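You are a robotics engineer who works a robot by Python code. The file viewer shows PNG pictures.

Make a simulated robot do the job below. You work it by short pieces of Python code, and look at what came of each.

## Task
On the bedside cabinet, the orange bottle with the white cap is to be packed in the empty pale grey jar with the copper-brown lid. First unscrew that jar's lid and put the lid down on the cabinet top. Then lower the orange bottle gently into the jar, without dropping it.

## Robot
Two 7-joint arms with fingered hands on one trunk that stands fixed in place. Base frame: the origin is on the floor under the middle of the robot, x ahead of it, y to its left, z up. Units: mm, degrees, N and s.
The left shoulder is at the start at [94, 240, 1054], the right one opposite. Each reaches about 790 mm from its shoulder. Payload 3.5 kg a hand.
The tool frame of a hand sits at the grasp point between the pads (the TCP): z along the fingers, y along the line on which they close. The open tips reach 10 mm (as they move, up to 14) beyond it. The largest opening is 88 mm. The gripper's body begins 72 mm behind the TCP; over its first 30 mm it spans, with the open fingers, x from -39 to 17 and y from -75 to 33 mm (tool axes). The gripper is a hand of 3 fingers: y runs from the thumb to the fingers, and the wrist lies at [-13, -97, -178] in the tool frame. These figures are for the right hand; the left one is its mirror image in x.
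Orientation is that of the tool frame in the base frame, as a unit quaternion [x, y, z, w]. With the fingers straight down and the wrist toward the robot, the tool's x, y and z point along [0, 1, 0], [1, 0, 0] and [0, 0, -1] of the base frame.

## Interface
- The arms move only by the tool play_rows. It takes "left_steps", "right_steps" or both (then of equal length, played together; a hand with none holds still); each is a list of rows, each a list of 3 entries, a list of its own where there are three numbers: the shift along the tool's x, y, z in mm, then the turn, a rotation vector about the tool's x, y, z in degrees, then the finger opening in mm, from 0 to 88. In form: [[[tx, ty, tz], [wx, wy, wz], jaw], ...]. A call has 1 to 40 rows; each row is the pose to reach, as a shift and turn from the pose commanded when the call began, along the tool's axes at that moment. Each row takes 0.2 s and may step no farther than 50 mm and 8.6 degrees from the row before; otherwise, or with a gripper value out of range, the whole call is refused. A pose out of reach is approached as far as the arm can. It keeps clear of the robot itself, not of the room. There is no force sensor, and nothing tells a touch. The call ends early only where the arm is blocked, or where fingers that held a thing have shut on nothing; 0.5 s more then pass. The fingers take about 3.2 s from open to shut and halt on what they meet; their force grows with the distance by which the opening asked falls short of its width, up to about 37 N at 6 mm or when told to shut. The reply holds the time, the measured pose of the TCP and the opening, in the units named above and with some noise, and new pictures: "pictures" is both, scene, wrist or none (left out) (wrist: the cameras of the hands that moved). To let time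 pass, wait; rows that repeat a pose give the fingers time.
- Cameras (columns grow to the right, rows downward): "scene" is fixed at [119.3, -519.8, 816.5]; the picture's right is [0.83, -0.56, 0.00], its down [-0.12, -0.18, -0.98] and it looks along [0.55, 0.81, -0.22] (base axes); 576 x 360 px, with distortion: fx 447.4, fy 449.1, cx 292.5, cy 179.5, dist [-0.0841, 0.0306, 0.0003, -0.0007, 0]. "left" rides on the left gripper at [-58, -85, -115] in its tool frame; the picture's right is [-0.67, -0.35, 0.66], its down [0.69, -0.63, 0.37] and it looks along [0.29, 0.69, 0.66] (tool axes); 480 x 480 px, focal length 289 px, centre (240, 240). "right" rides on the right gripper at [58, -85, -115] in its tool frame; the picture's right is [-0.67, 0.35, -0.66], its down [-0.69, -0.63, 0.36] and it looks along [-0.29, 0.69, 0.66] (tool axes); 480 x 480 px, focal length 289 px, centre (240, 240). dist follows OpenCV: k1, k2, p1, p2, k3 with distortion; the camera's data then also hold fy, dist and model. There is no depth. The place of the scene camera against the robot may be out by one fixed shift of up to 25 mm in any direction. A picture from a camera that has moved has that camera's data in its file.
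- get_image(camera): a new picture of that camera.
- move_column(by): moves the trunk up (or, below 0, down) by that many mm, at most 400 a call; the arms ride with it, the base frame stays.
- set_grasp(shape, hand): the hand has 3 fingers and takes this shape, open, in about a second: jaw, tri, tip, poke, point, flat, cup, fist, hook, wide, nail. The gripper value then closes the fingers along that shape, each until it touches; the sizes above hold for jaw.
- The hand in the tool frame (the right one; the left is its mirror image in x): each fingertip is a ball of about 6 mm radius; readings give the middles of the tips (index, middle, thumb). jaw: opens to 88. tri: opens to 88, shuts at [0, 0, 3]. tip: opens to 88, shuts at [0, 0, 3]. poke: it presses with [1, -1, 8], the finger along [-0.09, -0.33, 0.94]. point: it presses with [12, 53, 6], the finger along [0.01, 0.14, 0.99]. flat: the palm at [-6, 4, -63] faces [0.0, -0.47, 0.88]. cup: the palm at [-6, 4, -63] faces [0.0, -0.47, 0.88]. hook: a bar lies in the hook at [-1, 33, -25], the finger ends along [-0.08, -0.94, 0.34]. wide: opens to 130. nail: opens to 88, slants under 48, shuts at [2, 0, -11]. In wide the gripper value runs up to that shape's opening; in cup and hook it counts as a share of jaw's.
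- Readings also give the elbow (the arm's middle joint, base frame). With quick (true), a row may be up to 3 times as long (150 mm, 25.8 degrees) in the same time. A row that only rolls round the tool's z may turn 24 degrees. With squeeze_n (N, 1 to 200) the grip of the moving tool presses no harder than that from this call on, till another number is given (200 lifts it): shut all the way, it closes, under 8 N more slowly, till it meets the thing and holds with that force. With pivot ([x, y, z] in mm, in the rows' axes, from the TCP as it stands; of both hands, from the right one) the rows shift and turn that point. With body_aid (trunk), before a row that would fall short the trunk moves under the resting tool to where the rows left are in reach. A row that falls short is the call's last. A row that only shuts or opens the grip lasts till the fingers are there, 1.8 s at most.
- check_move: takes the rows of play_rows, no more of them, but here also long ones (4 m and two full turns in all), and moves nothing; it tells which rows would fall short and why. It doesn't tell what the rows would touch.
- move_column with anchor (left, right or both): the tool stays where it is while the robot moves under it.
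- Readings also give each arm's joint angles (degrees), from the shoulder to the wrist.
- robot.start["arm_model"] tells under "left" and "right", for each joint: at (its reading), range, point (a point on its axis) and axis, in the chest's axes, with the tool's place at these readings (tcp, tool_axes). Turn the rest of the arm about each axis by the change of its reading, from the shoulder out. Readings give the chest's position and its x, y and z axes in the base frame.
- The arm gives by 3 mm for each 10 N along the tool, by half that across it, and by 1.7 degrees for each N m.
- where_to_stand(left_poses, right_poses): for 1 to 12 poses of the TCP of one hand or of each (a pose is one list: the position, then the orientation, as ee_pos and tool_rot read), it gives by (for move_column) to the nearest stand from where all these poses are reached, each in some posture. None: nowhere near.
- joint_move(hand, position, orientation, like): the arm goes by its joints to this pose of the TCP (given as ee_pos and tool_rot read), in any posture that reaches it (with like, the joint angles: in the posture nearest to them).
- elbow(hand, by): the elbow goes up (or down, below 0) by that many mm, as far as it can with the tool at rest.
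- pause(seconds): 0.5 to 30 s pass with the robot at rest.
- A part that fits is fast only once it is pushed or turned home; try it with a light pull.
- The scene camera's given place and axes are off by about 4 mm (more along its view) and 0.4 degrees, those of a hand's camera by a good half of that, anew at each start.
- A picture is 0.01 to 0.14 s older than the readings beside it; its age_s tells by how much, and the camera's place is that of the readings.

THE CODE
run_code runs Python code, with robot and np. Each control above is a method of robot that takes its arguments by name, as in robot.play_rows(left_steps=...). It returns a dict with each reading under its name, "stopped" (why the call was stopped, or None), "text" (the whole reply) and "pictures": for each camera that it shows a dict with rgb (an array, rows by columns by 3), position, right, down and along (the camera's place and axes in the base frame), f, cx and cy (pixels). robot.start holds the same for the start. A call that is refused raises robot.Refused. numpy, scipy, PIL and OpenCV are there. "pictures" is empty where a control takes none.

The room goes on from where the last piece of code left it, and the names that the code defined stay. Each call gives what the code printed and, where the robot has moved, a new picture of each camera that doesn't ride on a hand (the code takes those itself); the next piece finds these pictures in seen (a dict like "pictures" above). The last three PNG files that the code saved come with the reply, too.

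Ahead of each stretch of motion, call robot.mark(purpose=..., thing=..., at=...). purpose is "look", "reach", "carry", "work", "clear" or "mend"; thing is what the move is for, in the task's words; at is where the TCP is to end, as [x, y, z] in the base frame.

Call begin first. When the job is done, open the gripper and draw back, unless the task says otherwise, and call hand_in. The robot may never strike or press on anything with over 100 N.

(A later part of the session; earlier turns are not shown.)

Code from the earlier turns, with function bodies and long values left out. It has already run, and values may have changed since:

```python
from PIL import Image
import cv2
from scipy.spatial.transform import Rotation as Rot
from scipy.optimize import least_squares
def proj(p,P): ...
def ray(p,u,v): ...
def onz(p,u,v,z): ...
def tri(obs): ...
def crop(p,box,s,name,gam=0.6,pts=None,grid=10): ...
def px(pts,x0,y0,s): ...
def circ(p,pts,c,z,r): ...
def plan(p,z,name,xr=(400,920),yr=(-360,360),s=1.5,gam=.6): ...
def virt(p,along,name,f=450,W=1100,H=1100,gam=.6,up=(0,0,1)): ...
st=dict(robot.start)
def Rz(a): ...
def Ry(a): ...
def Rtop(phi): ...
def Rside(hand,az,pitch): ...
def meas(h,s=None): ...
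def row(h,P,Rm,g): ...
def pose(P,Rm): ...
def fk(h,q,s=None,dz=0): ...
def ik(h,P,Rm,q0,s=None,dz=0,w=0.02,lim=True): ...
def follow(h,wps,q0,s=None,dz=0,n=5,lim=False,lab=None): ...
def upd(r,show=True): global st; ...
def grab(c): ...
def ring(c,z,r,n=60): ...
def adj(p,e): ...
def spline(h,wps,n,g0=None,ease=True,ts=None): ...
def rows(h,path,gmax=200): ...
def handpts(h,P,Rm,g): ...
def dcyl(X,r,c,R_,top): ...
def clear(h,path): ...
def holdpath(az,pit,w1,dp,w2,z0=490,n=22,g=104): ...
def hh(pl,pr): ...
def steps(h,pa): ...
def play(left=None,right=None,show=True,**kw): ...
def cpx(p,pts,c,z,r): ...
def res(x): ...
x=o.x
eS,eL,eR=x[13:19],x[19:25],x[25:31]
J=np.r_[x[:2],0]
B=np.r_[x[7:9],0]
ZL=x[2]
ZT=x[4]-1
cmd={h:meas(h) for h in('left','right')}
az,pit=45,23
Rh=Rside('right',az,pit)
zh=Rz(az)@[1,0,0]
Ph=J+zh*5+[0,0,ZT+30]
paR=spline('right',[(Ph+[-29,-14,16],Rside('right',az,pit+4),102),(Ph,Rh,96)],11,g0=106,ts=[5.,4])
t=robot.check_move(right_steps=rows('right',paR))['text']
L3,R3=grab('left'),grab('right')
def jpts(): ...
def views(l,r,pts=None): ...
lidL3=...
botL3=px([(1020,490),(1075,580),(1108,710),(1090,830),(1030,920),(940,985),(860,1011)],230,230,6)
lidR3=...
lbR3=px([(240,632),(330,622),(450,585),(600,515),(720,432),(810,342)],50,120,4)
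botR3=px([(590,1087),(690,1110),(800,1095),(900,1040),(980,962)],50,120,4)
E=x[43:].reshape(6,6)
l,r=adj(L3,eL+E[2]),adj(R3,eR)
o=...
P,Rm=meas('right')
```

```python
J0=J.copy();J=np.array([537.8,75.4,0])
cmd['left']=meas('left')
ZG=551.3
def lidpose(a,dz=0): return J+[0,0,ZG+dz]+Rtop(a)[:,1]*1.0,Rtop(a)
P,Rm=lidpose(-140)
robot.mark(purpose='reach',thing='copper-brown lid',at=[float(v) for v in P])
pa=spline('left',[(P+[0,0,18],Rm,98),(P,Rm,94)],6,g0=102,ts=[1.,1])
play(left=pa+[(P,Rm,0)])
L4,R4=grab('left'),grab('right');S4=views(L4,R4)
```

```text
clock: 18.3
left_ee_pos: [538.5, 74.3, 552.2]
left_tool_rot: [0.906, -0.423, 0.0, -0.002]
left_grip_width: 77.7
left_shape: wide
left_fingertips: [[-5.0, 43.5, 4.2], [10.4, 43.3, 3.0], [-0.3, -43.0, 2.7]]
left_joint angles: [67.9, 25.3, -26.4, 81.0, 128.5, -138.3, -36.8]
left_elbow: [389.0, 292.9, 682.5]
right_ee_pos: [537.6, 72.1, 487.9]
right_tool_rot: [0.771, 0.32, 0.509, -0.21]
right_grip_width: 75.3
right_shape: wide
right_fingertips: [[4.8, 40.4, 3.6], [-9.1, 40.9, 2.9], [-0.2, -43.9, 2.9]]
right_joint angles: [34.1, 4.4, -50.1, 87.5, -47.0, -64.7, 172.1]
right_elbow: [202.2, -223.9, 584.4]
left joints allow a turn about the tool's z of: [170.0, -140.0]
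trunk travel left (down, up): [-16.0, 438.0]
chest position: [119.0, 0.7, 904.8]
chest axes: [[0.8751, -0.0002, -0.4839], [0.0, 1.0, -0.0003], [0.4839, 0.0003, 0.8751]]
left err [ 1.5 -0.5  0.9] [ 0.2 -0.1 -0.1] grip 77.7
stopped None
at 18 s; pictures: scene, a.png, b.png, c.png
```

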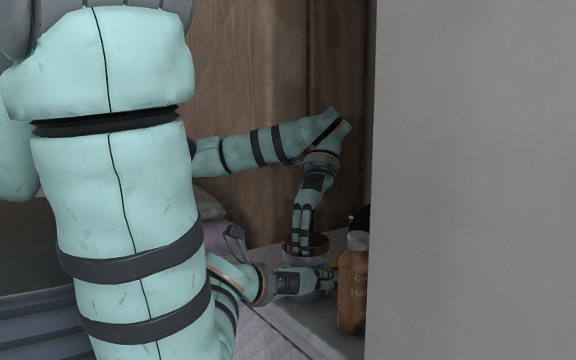

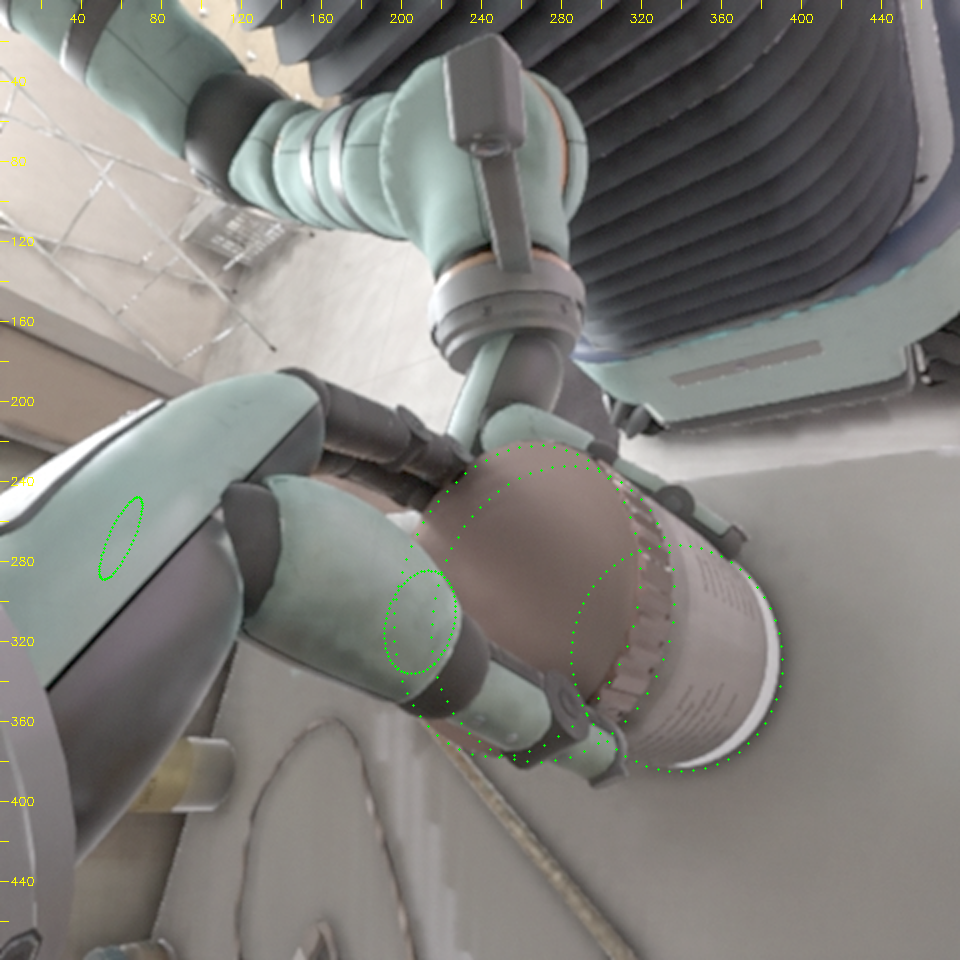

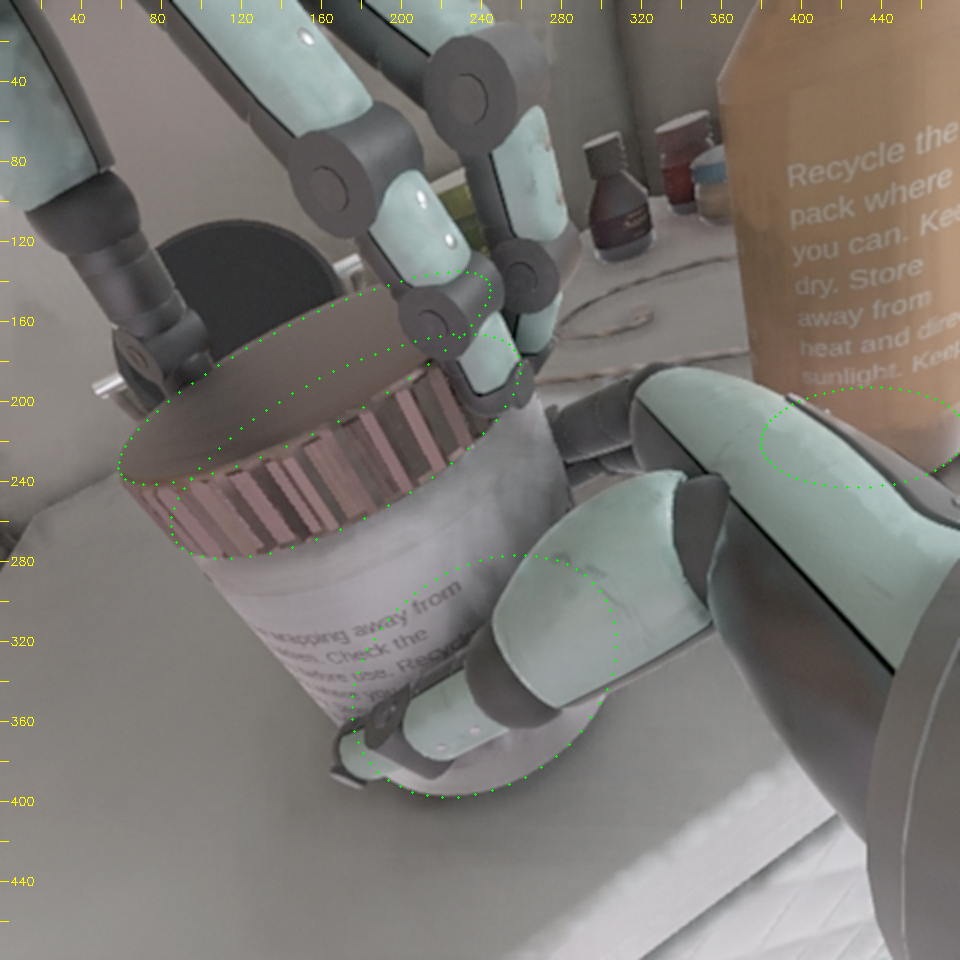

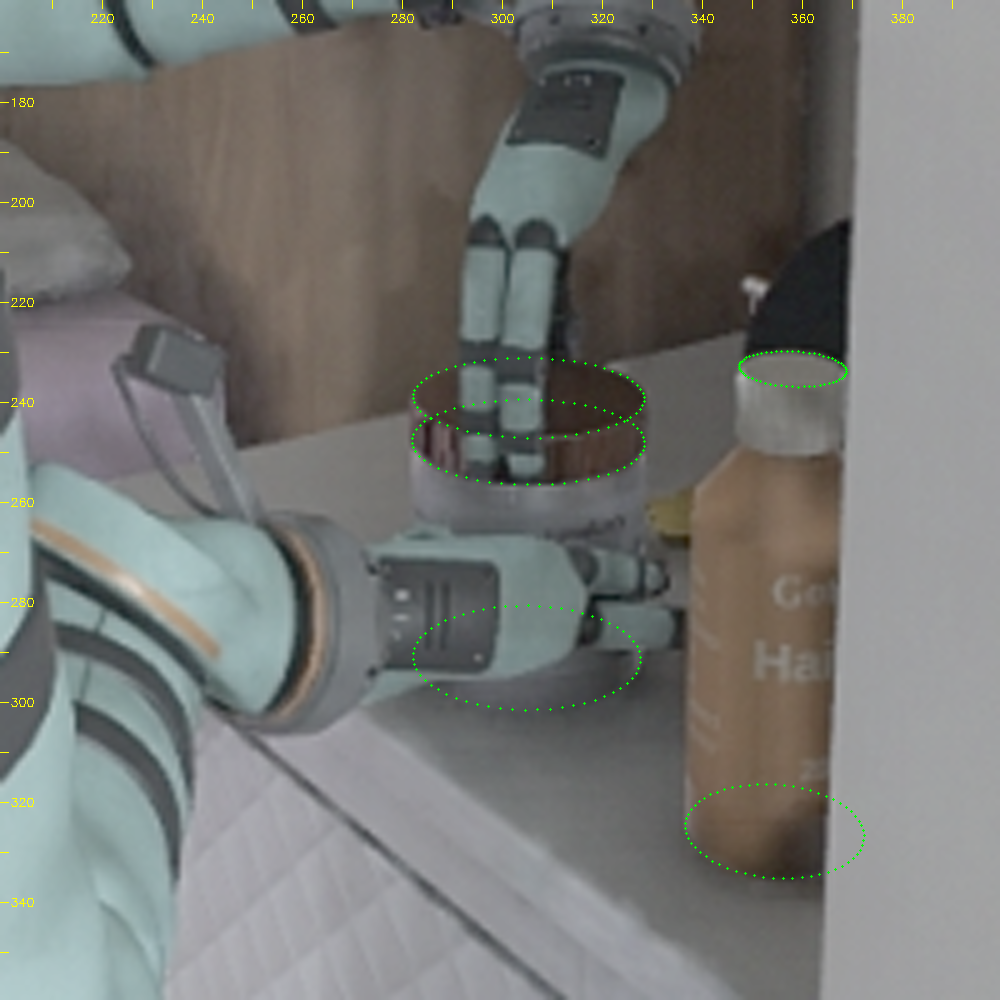

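```python
cmd['left']=(np.array([538.3,74.4,552.0]),Rtop(-140))
AX=np.array([538.0,75.0,0])
def turn(deg,n,pitch=3.0,g=0):
    p0,r0=cmd['left'];u=np.linspace(0,1,n+1)[1:];u=.6*u+.4*(3*u**2-2*u**3)
    return [(AX+Rz(deg*t)@(p0-AX)+[0,0,pitch*deg*t/360],Rz(deg*t)@r0,g) for t in u]
print(robot.check_move(left_steps=rows('left',turn(200,30)))['text'])
robot.mark(purpose='work',thing='copper-brown lid',at=[538,75,553])
play(left=turn(25,5))
L5,R5=grab('left'),grab('right');S5=views(L5,R5)
```

```text
every row is in reach
left fingertips at the last pose, as now bent (base frame): [[563.0, 112.0, 549.0], [550.0, 119.0, 550.0], [516.0, 39.0, 550.0]]
clock: 19.9
left_ee_pos: [537.3, 76.6, 553.8]
left_tool_rot: [0.972, -0.233, 0.0, -0.001]
left_grip_width: 77.0
left_shape: wide
left_fingertips: [[-9.3, 41.7, 4.1], [7.6, 41.5, 3.6], [5.7, -43.1, 2.8]]
left_joint angles: [59.9, 24.6, -18.5, 90.8, 114.4, -126.7, -26.2]
left_elbow: [357.5, 300.8, 655.3]
right_ee_pos: [537.9, 72.4, 488.3]
right_tool_rot: [0.766, 0.331, 0.505, -0.222]
right_grip_width: 76.3
right_shape: wide
right_fingertips: [[6.0, 41.1, 3.5], [-7.7, 41.0, 4.4], [-2.4, -43.9, 3.0]]
right_joint angles: [34.5, 6.0, -50.3, 88.9, -45.2, -62.9, 170.5]
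right_elbow: [203.2, -229.3, 582.3]
left joints allow a turn about the tool's z of: [200.0, -110.0]
trunk travel left (down, up): [-16.0, 438.0]
chest position: [119.0, -0.3, 902.8]
chest axes: [[0.8745, -0.0002, -0.4851], [0.0, 1.0, -0.0003], [0.4851, 0.0003, 0.8745]]
left err [-1.2  2.   1.6] [ 0.1 -0.  -2. ] grip 77.0
stopped None
at 20 s; pictures: scene, a.png, b.png, c.png
```

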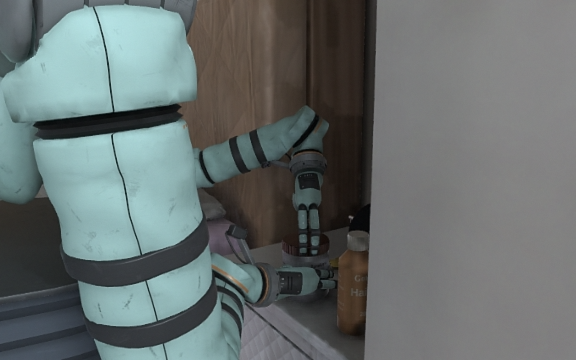

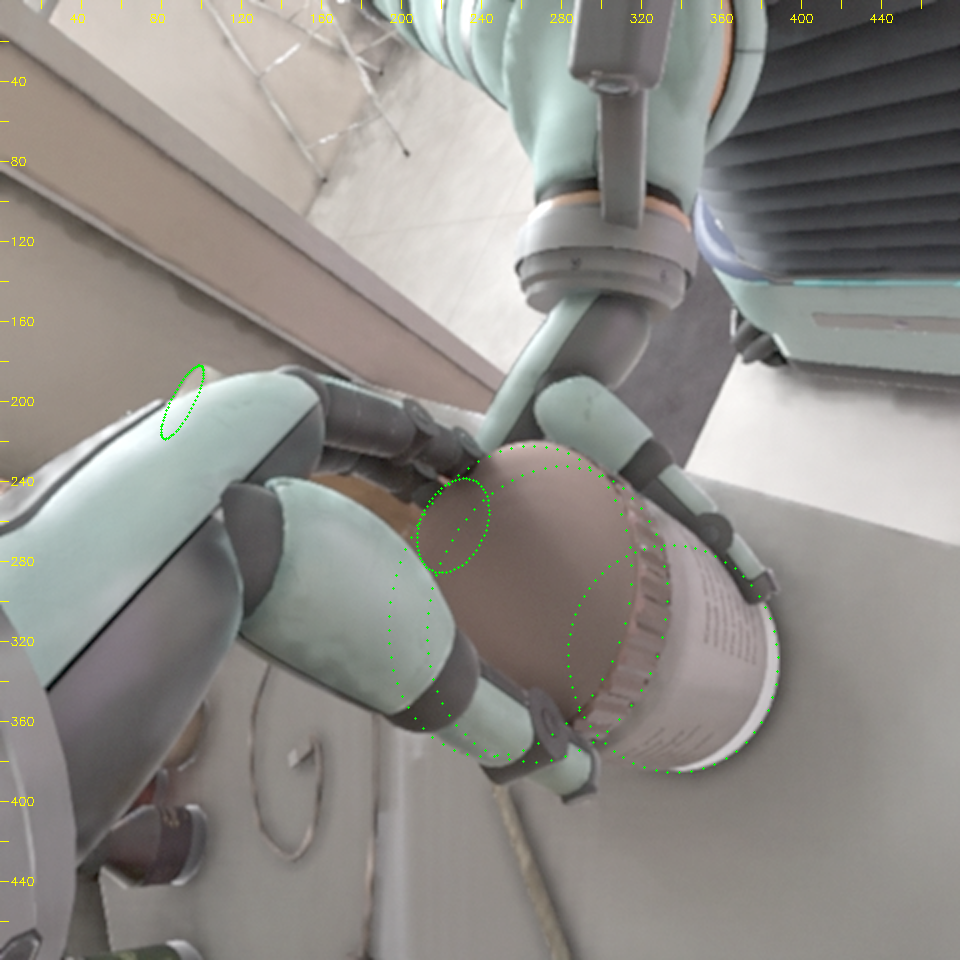

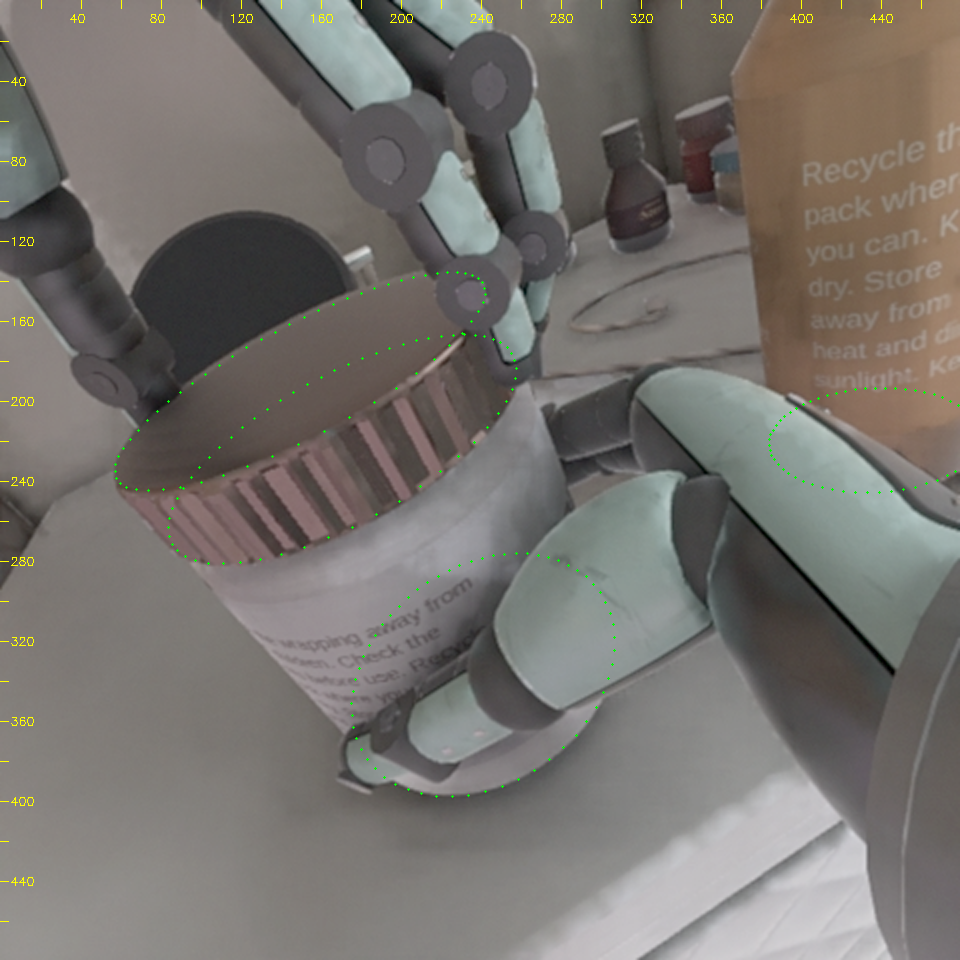

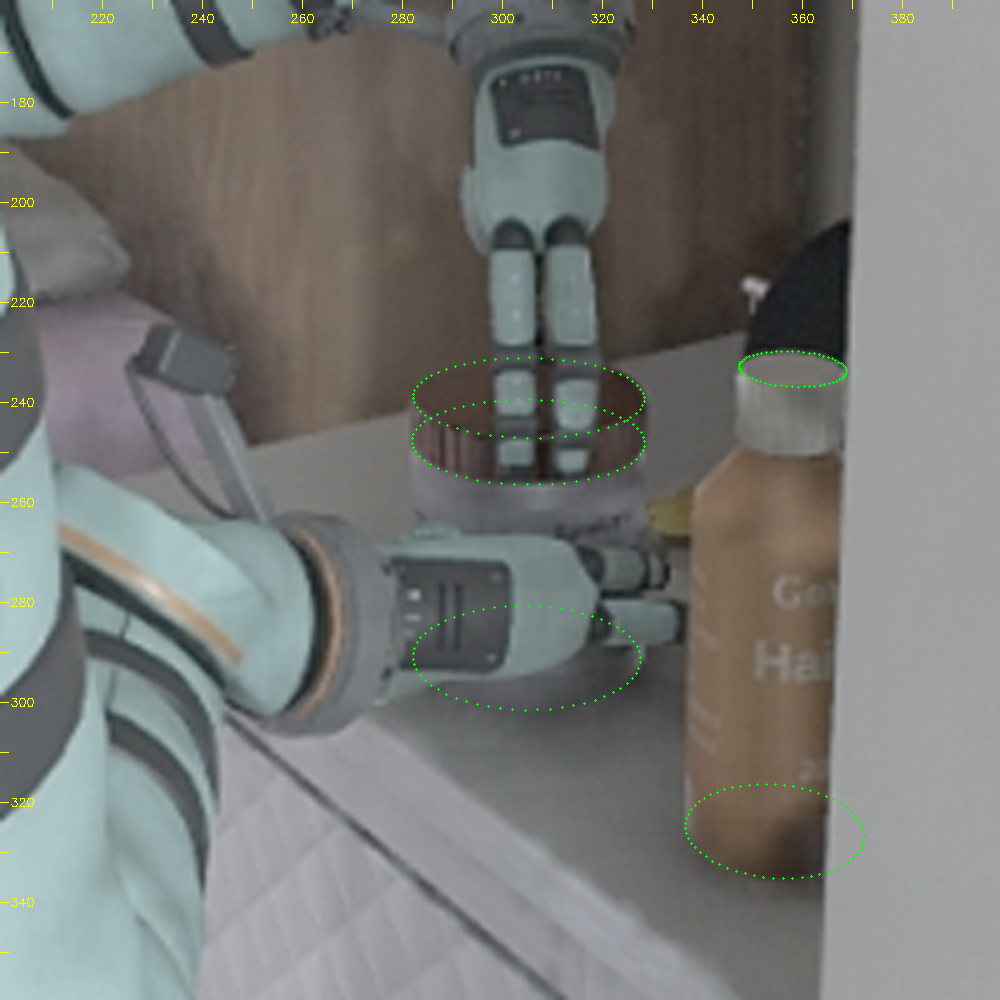

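```python
play(left=turn(40,7),show=False)
print(st['left_fingertips'],st['right_fingertips'],meas('right')[0],Rot.from_matrix(meas('right')[1]@cmd['right'][1].T).as_rotvec(degrees=True))
L6,R6=grab('left'),grab('right');S6=views(L6,R6)
def unwrap(p,c,r=40,a0=90,a1=270,z0=490,z1=570,s=5):
    A,Z=np.meshgrid(np.radians(np.arange(a0,a1,1/s)),np.arange(z1,z0,-1/4))
    Q=np.stack([c[0]+r*np.cos(A.ravel()),c[1]+r*np.sin(A.ravel()),Z.ravel()],1)
    uv=proj(p,Q).astype(np.float32).reshape(A.shape+(2,))
    a=cv2.remap((255*(p['rgb']/255.)**.6).astype(np.uint8),uv[...,0],uv[...,1],cv2.INTER_CUBIC)
    for d in range(a0,a1,10): cv2.line(a,((d-a0)*s,a.shape[0]-10),((d-a0)*s,a.shape[0]),(255,255,0));cv2.putText(a,str(d),((d-a0)*s,a.shape[0]-12),0,.35,(255,255,0))
    for z in (540,556): a[(z1-z)*4,::6]=(0,255,0)
    return a
Image.fromarray(np.vstack([unwrap(adj(p,eR),J) for p in(R4,R5,R6)])).save('c.png')
```

```text
left err [-1.1  1.9  1.7] [ 0.  -0.1 -0.1] grip 76.7
stopped None
[[-4.7, 42.9, 4.6], [10.3, 41.3, 4.4], [2.3, -41.6, 3.1]] [[4.8, 41.3, 4.0], [-9.9, 40.5, 3.8], [1.3, -45.2, 2.6]] [537.4  72.2 488.2] [-0.19583127 -0.39240416  0.0382151 ]
at 22 s; pictures: scene, a.png, b.png, c.png
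```

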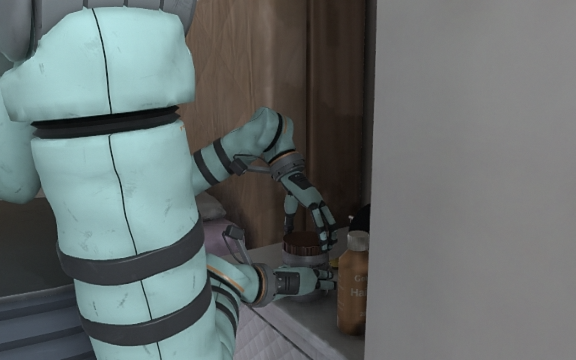

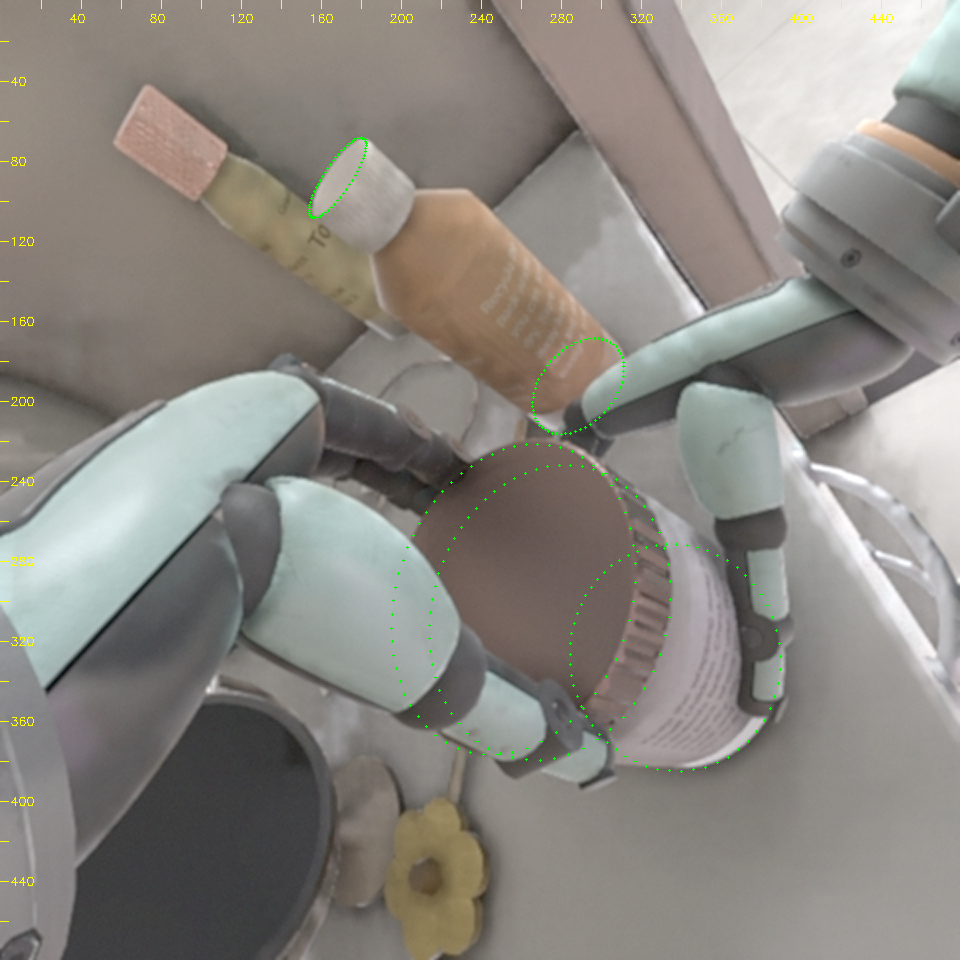

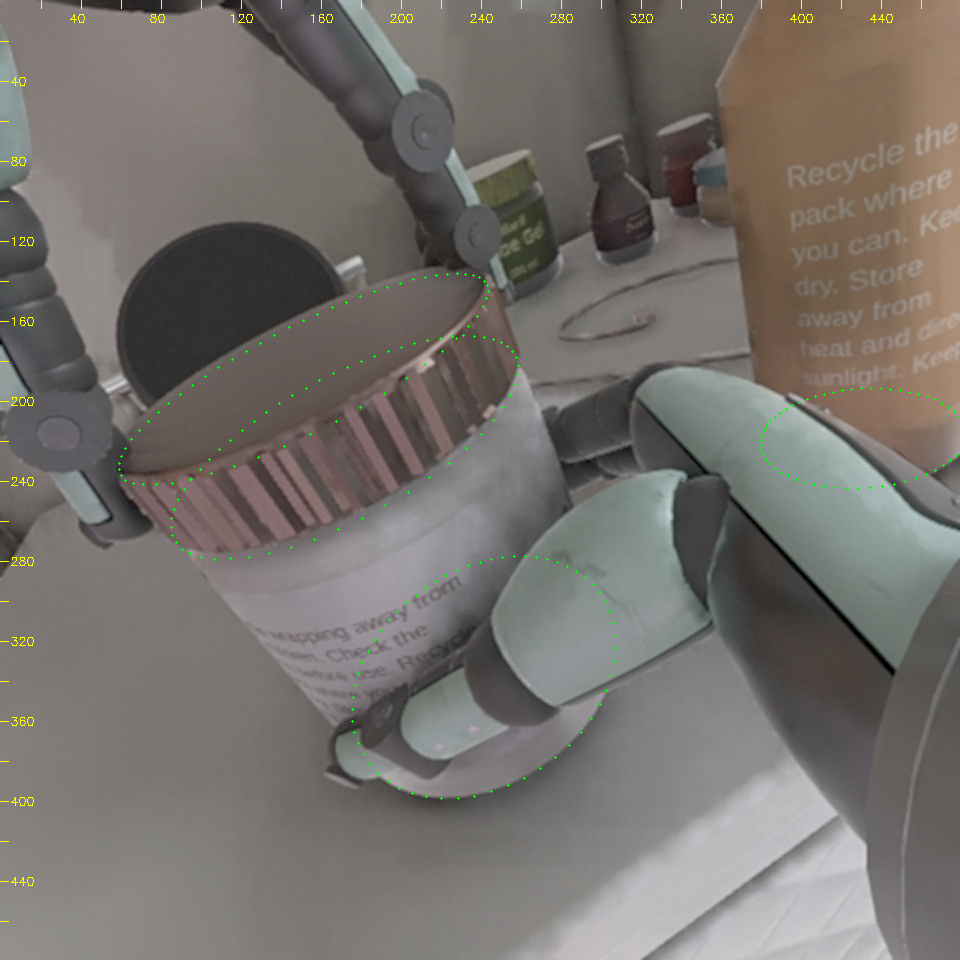

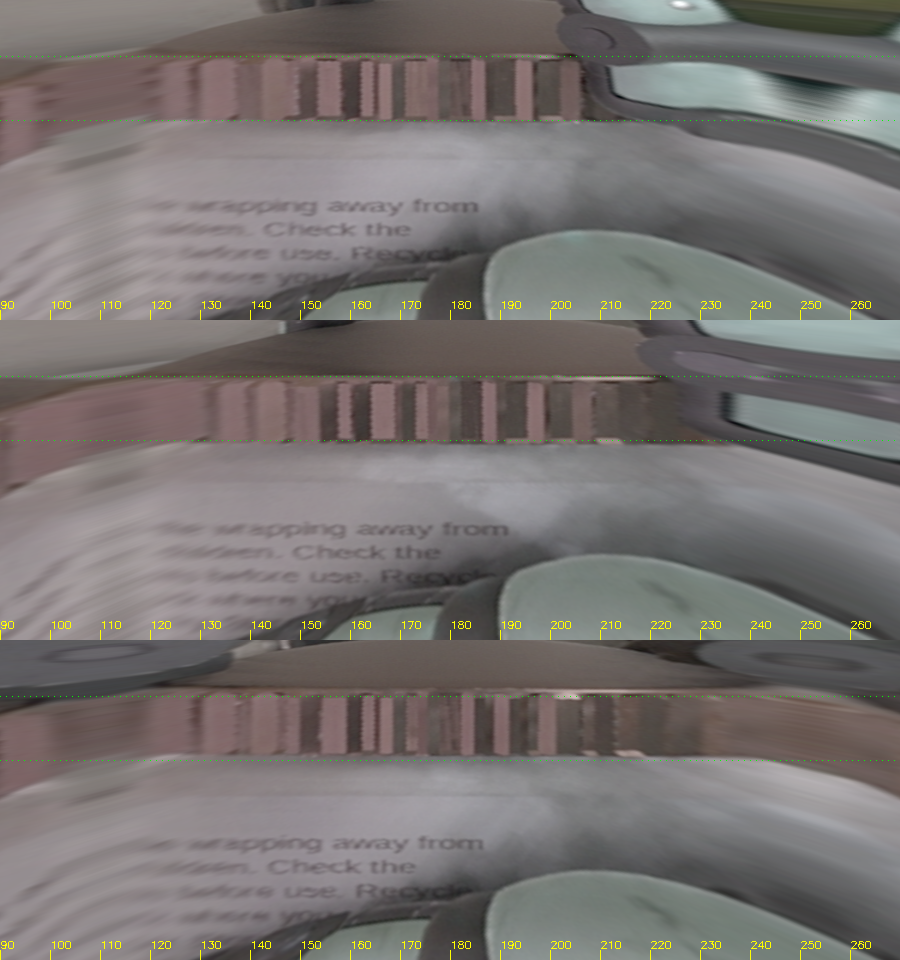

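```python
cmd['left']=(cmd['left'][0]+[-1.1,1.9,1.7],cmd['left'][1]);print(cmd['left'][0])
AX=np.array([537.8,75.8,0])
pa=turn(135,20,pitch=2.5)
t=robot.check_move(left_steps=rows('left',pa))['text'];print(t,steps('left',pa))
assert t.startswith('every')
play(left=pa)
L7,R7=grab('left'),grab('right');S7=views(L7,R7)
Image.fromarray(np.vstack([unwrap(adj(p,eR),J) for p in(R4,R6,R7)])).save('c.png')
```

```text
[537.57057015  76.91832138 554.24166667]
every row is in reach
left fingertips at the last pose, as now bent (base frame): [[564.0, 109.0, 549.0], [550.0, 115.0, 549.0], [515.0, 38.0, 549.0]] (np.float64(0.17050223043949964), np.float64(8.08650000000002))
clock: 26.0
left_ee_pos: [536.1, 74.4, 554.5]
left_tool_rot: [0.257, 0.966, 0.001, 0.002]
left_grip_width: 75.5
left_shape: wide
left_fingertips: [[-4.2, 43.3, 3.4], [10.2, 41.4, 4.1], [0.4, -42.9, 3.5]]
left_joint angles: [47.6, -10.2, -20.8, 100.5, 20.2, -156.6, 140.8]
left_elbow: [259.5, 145.9, 614.0]
right_ee_pos: [537.9, 71.8, 488.3]
right_tool_rot: [0.768, 0.321, 0.512, -0.211]
right_grip_width: 76.0
right_shape: wide
right_fingertips: [[4.8, 41.3, 4.0], [-9.9, 40.5, 3.8], [-0.3, -44.9, 2.4]]
right_joint angles: [34.2, 4.6, -50.1, 87.4, -47.2, -64.4, 172.4]
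right_elbow: [200.1, -221.8, 584.5]
left joints allow a turn about the tool's z of: [360.0, 0.0]
trunk travel left (down, up): [-16.0, 438.0]
chest position: [118.6, 0.3, 904.7]
chest axes: [[0.8754, 0.0001, -0.4835], [0.0, 1.0, 0.0002], [0.4835, -0.0002, 0.8754]]
left err [-1.1 -0.4 -0.7] [ 0.1 -0.3  0.2] grip 75.5
stopped None
at 26 s; pictures: scene, a.png, b.png, c.png
```

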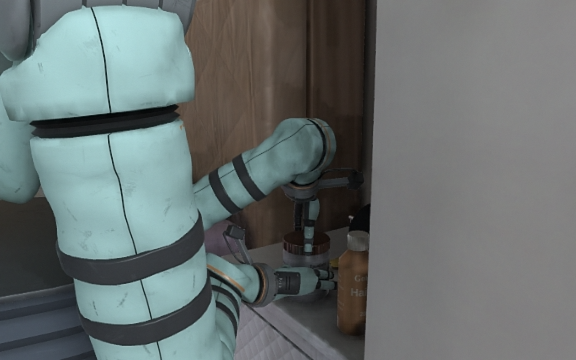

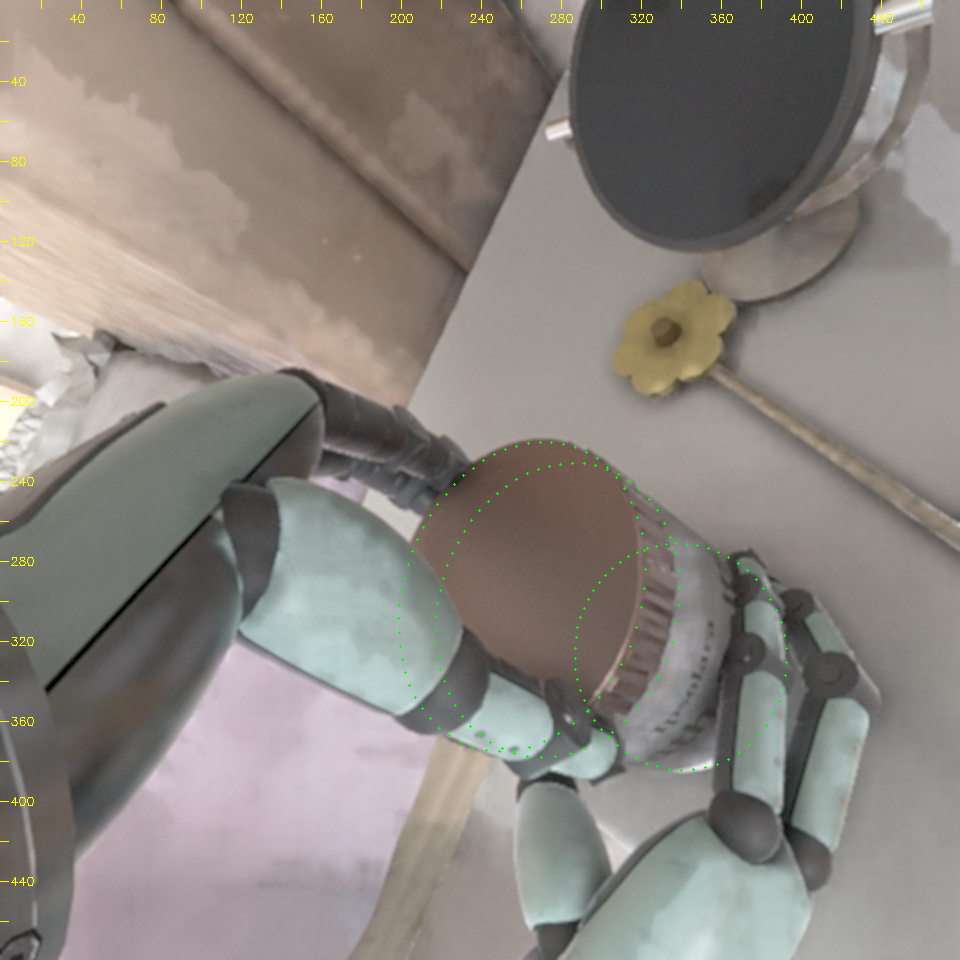

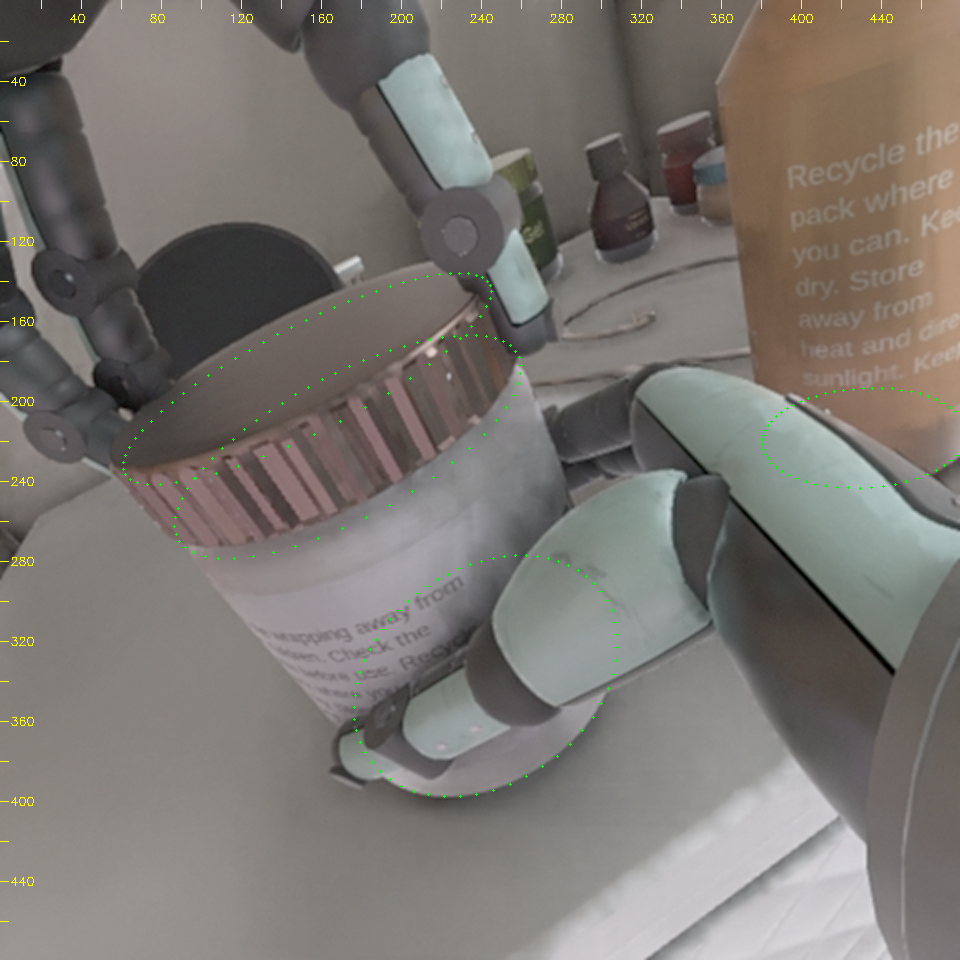

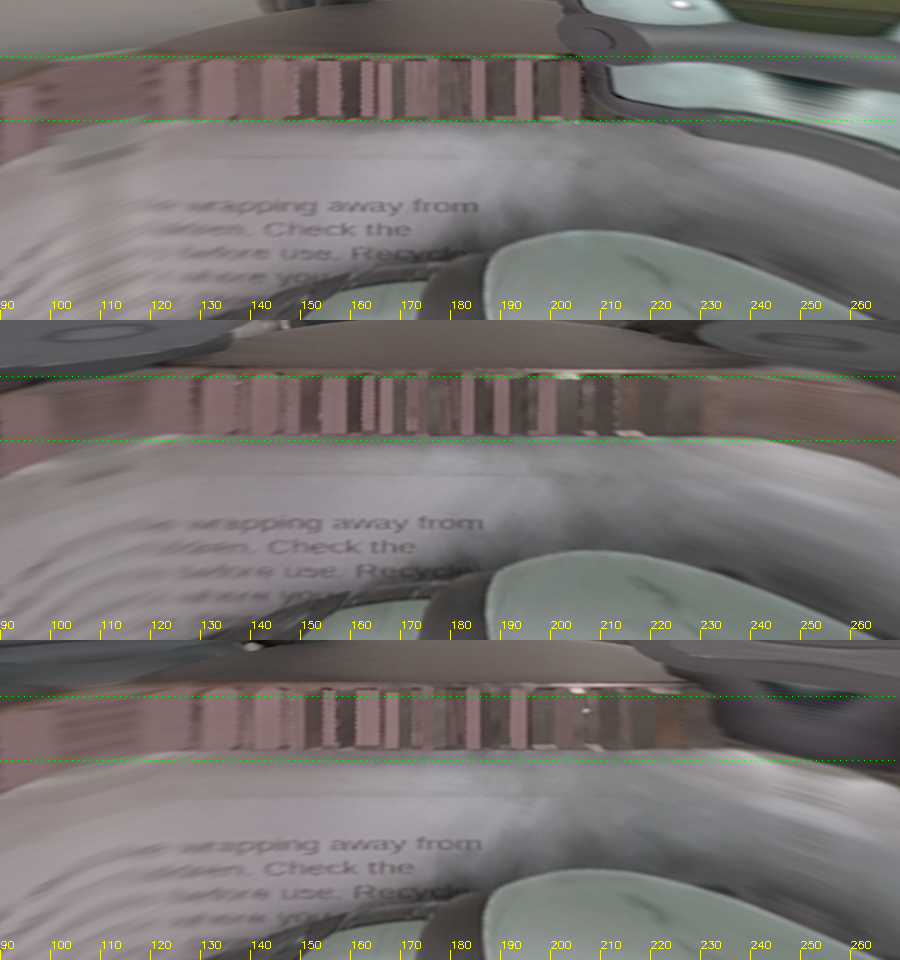

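```python
P,Rm=cmd['left']
u=np.linspace(0,1,15)[1:];u=.5*u+.5*(3*u**2-2*u**3)
back=[(P,Rz(-200*t)@Rm,100) for t in u]
pa=[(P,Rm,100)]+back
t=robot.check_move(left_steps=rows('left',pa))['text'];print(t,steps('left',pa))
assert t.startswith('every')
robot.mark(purpose='reach',thing='copper-brown lid',at=[538,75,554])
play(left=pa)
L8,R8=grab('left'),grab('right');S8=views(L8,R8)
```

```text
left hand would fall short: row 13, 14, 15 (row 13: the arm would meet the robot's body; short by 0.0 mm and 171.0 degrees; another posture of the arm reaches the last pose; with body_aid the robot looks for a place from which the rows are in reach)
left fingertips at the last pose, as now bent (base frame): [[502.0, 49.0, 549.0], [513.0, 40.0, 548.0], [571.0, 102.0, 550.0]] (np.float64(0.0), np.float64(17.784256559766764))
Traceback (most recent call last):
  File "code25", line 7, in <module>
    assert t.startswith('every')
           ~~~~~~~~~~~~^^^^^^^^^
AssertionError
at 26 s; pictures: scene
```

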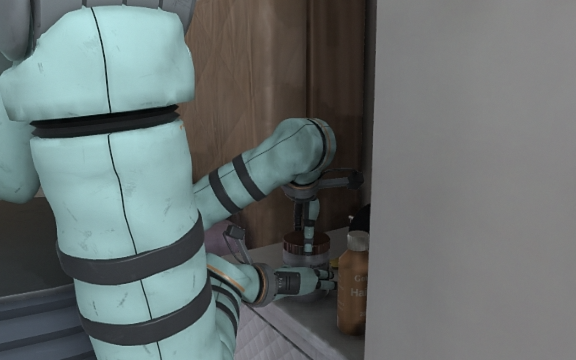

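```python
def rows(h,path,gmax=200):
    out=[];prev=np.zeros(3)
    for P,Rm,g in path:
        r=row(h,P,Rm,min(g,gmax));v=np.array(r[1]);n=np.linalg.norm(v)
        if n>1e-6:
            w=v*(n-360)/n
            if np.linalg.norm(w-prev)<np.linalg.norm(v-prev): v=w
        prev=v;r[1]=[round(float(a),4) for a in v];r[0]=[round(a,3) for a in r[0]];out.append(r)
    return out
t=robot.check_move(left_steps=rows('left',pa))['text'];print(t,rows('left',pa)[-1])
assert t.startswith('every')
robot.mark(purpose='reach',thing='copper-brown lid',at=[538,75,554])
play(left=pa)
L8,R8=grab('left'),grab('right');S8=views(L8,R8)
```

```text
every row is in reach
left fingertips at the last pose, as now bent (base frame): [[502.0, 49.0, 549.0], [513.0, 40.0, 548.0], [571.0, 102.0, 550.0]] [[0.0, 0.0, 0.0], [0.0, 0.0, 200.0], 100.0]
clock: 30.9
left_ee_pos: [539.9, 74.2, 552.3]
left_tool_rot: [0.906, -0.423, 0.001, 0.002]
left_grip_width: 100.3
left_shape: wide
left_fingertips: [[-4.2, 55.8, -1.9], [9.9, 56.1, 0.3], [-1.6, -55.9, -1.8]]
left_joint angles: [81.9, 41.9, -56.9, 82.4, 133.5, -102.8, -56.7]
left_elbow: [427.0, 342.1, 761.7]
right_ee_pos: [537.8, 72.3, 488.1]
right_tool_rot: [0.77, 0.32, 0.511, -0.211]
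right_grip_width: 76.6
right_shape: wide
right_fingertips: [[4.8, 41.3, 4.0], [-9.0, 40.4, 4.7], [-0.3, -44.9, 2.4]]
right_joint angles: [34.1, 4.5, -50.1, 87.8, -47.1, -64.7, 172.1]
right_elbow: [198.1, -224.3, 588.1]
left joints allow a turn about the tool's z of: [170.0, -200.0]
trunk travel left (down, up): [-16.0, 438.0]
chest position: [119.7, 0.1, 903.4]
chest axes: [[0.874, -0.0001, -0.4859], [-0.0001, 1.0, -0.0004], [0.4859, 0.0004, 0.874]]
left err [ 2.7 -0.6 -2.9] [-0.3 -0.  -0.1] grip 100.3
stopped None
at 31 s; pictures: scene, a.png, b.png, c.png
```

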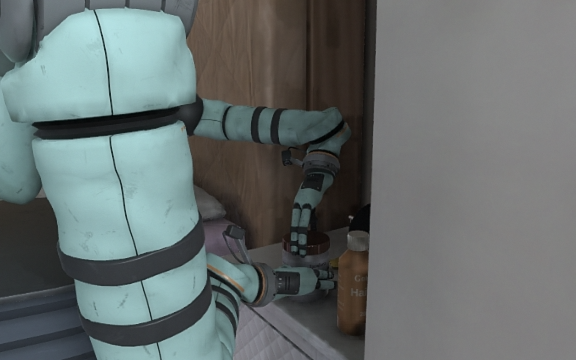

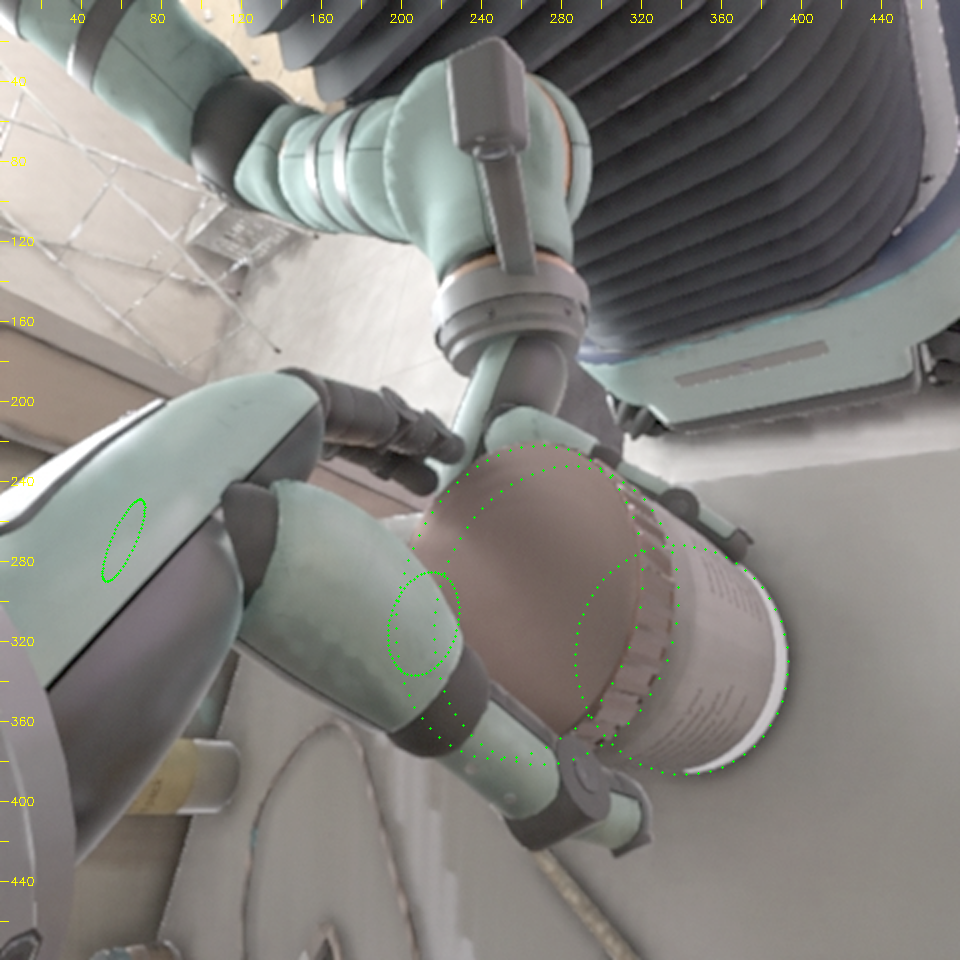

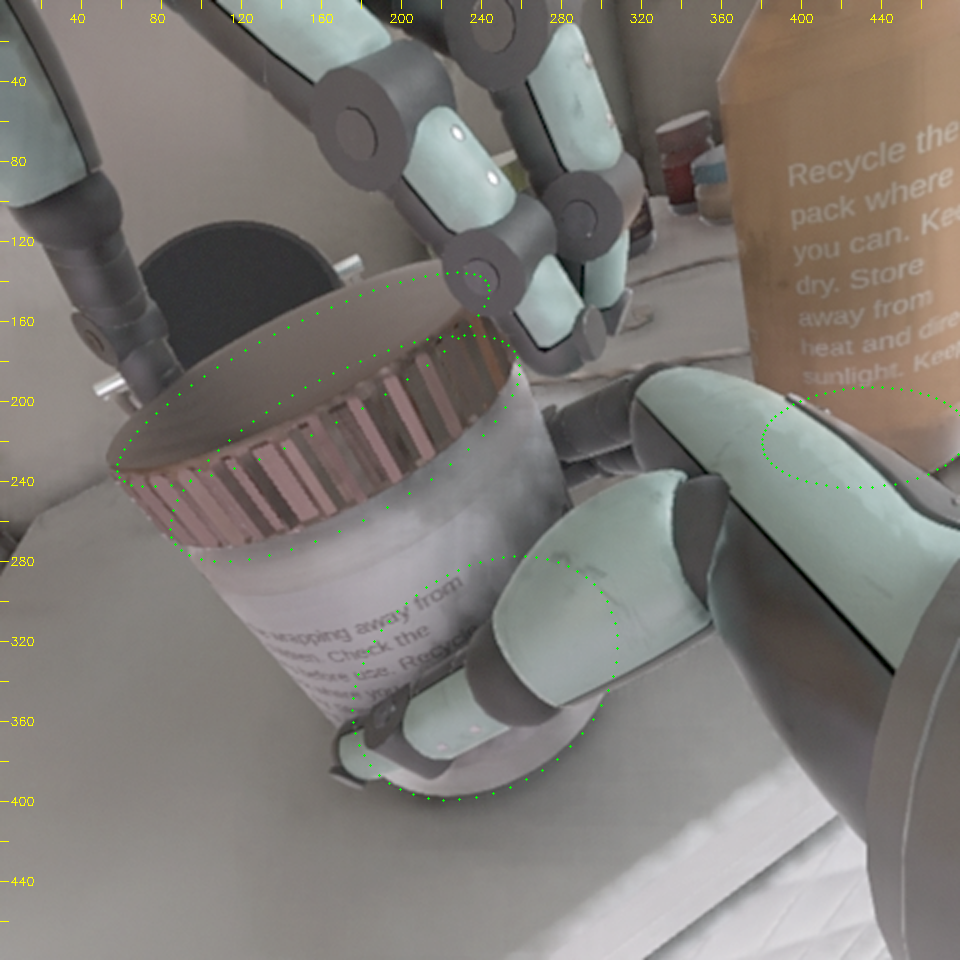

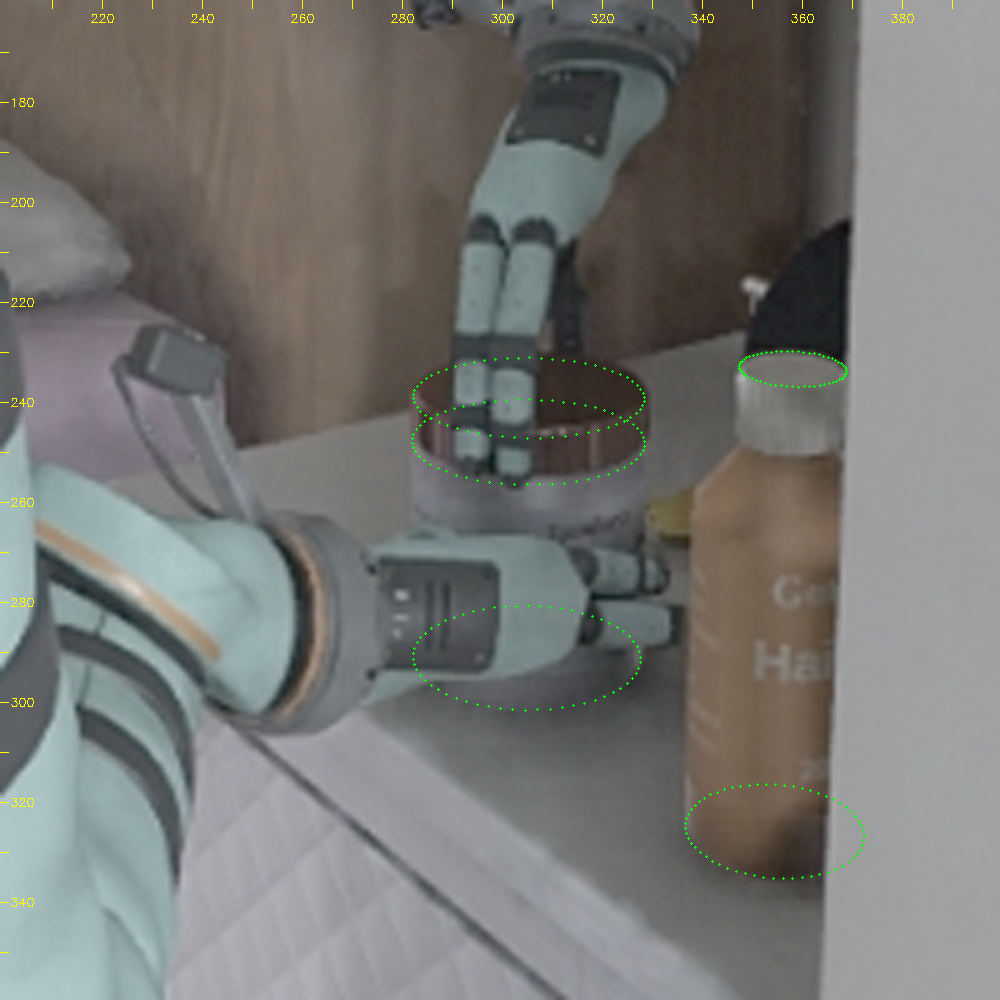

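```python
cmd['left']=(meas('left')[0],Rtop(-140))
P=np.array([538.2,75.0,554.8]);Rm=Rtop(-140)
n=29;u=np.linspace(0,1,n+1)[1:];u=.65*u+.35*(3*u**2-2*u**3)
tw=[(P+min(1,t*6)*np.array([1,-1,-1.2])+t*np.array([1,.8,2.3]),Rtop(-140+200*t),0) for t in u]
pa=[(P,Rm,94),(P,Rm,0)]+tw
t=robot.check_move(left_steps=rows('left',pa))['text'];print(t,steps('left',pa))
assert t.startswith('every')
robot.mark(purpose='work',thing='copper-brown lid',at=[538,75,557])
play(left=pa)
L9,R9=grab('left'),grab('right');S9=views(L9,R9)
Image.fromarray(np.vstack([unwrap(adj(p,eR),J) for p in(R4,R8,R9)])).save('c.png')
```

```text
every row is in reach
left fingertips at the last pose, as now bent (base frame): [[570.0, 121.0, 557.0], [557.0, 128.0, 556.0], [511.0, 25.0, 558.0]] (np.float64(3.12729915422234), np.float64(8.102013202673362))
clock: 39.1
left_ee_pos: [538.4, 73.5, 556.7]
left_tool_rot: [0.256, 0.967, -0.001, 0.001]
left_grip_width: 69.9
left_shape: wide
left_fingertips: [[-3.7, 38.3, 3.8], [10.4, 37.8, 2.8], [-1.4, -47.3, 2.8]]
left_joint angles: [49.0, -8.0, -22.1, 100.8, 30.6, -164.8, 150.1]
left_elbow: [265.3, 151.0, 616.4]
right_ee_pos: [536.1, 71.7, 488.0]
right_tool_rot: [0.768, 0.321, 0.513, -0.209]
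right_grip_width: 76.5
right_shape: wide
right_fingertips: [[3.9, 39.4, 3.0], [-7.9, 39.8, 5.9], [-0.5, -45.4, 3.3]]
right_joint angles: [33.9, 4.6, -50.2, 87.7, -47.5, -64.7, 172.4]
right_elbow: [200.0, -223.8, 587.3]
left joints allow a turn about the tool's z of: [360.0, 0.0]
trunk travel left (down, up): [-16.0, 438.0]
chest position: [118.1, -0.8, 903.9]
chest axes: [[0.8752, 0.0001, -0.4837], [0.0, 1.0, 0.0002], [0.4837, -0.0002, 0.8752]]
left err [-1.8 -1.3  0.8] [-0.1 -0.1  0.3] grip 69.9
stopped None
at 39 s; pictures: scene, a.png, b.png, c.png
```

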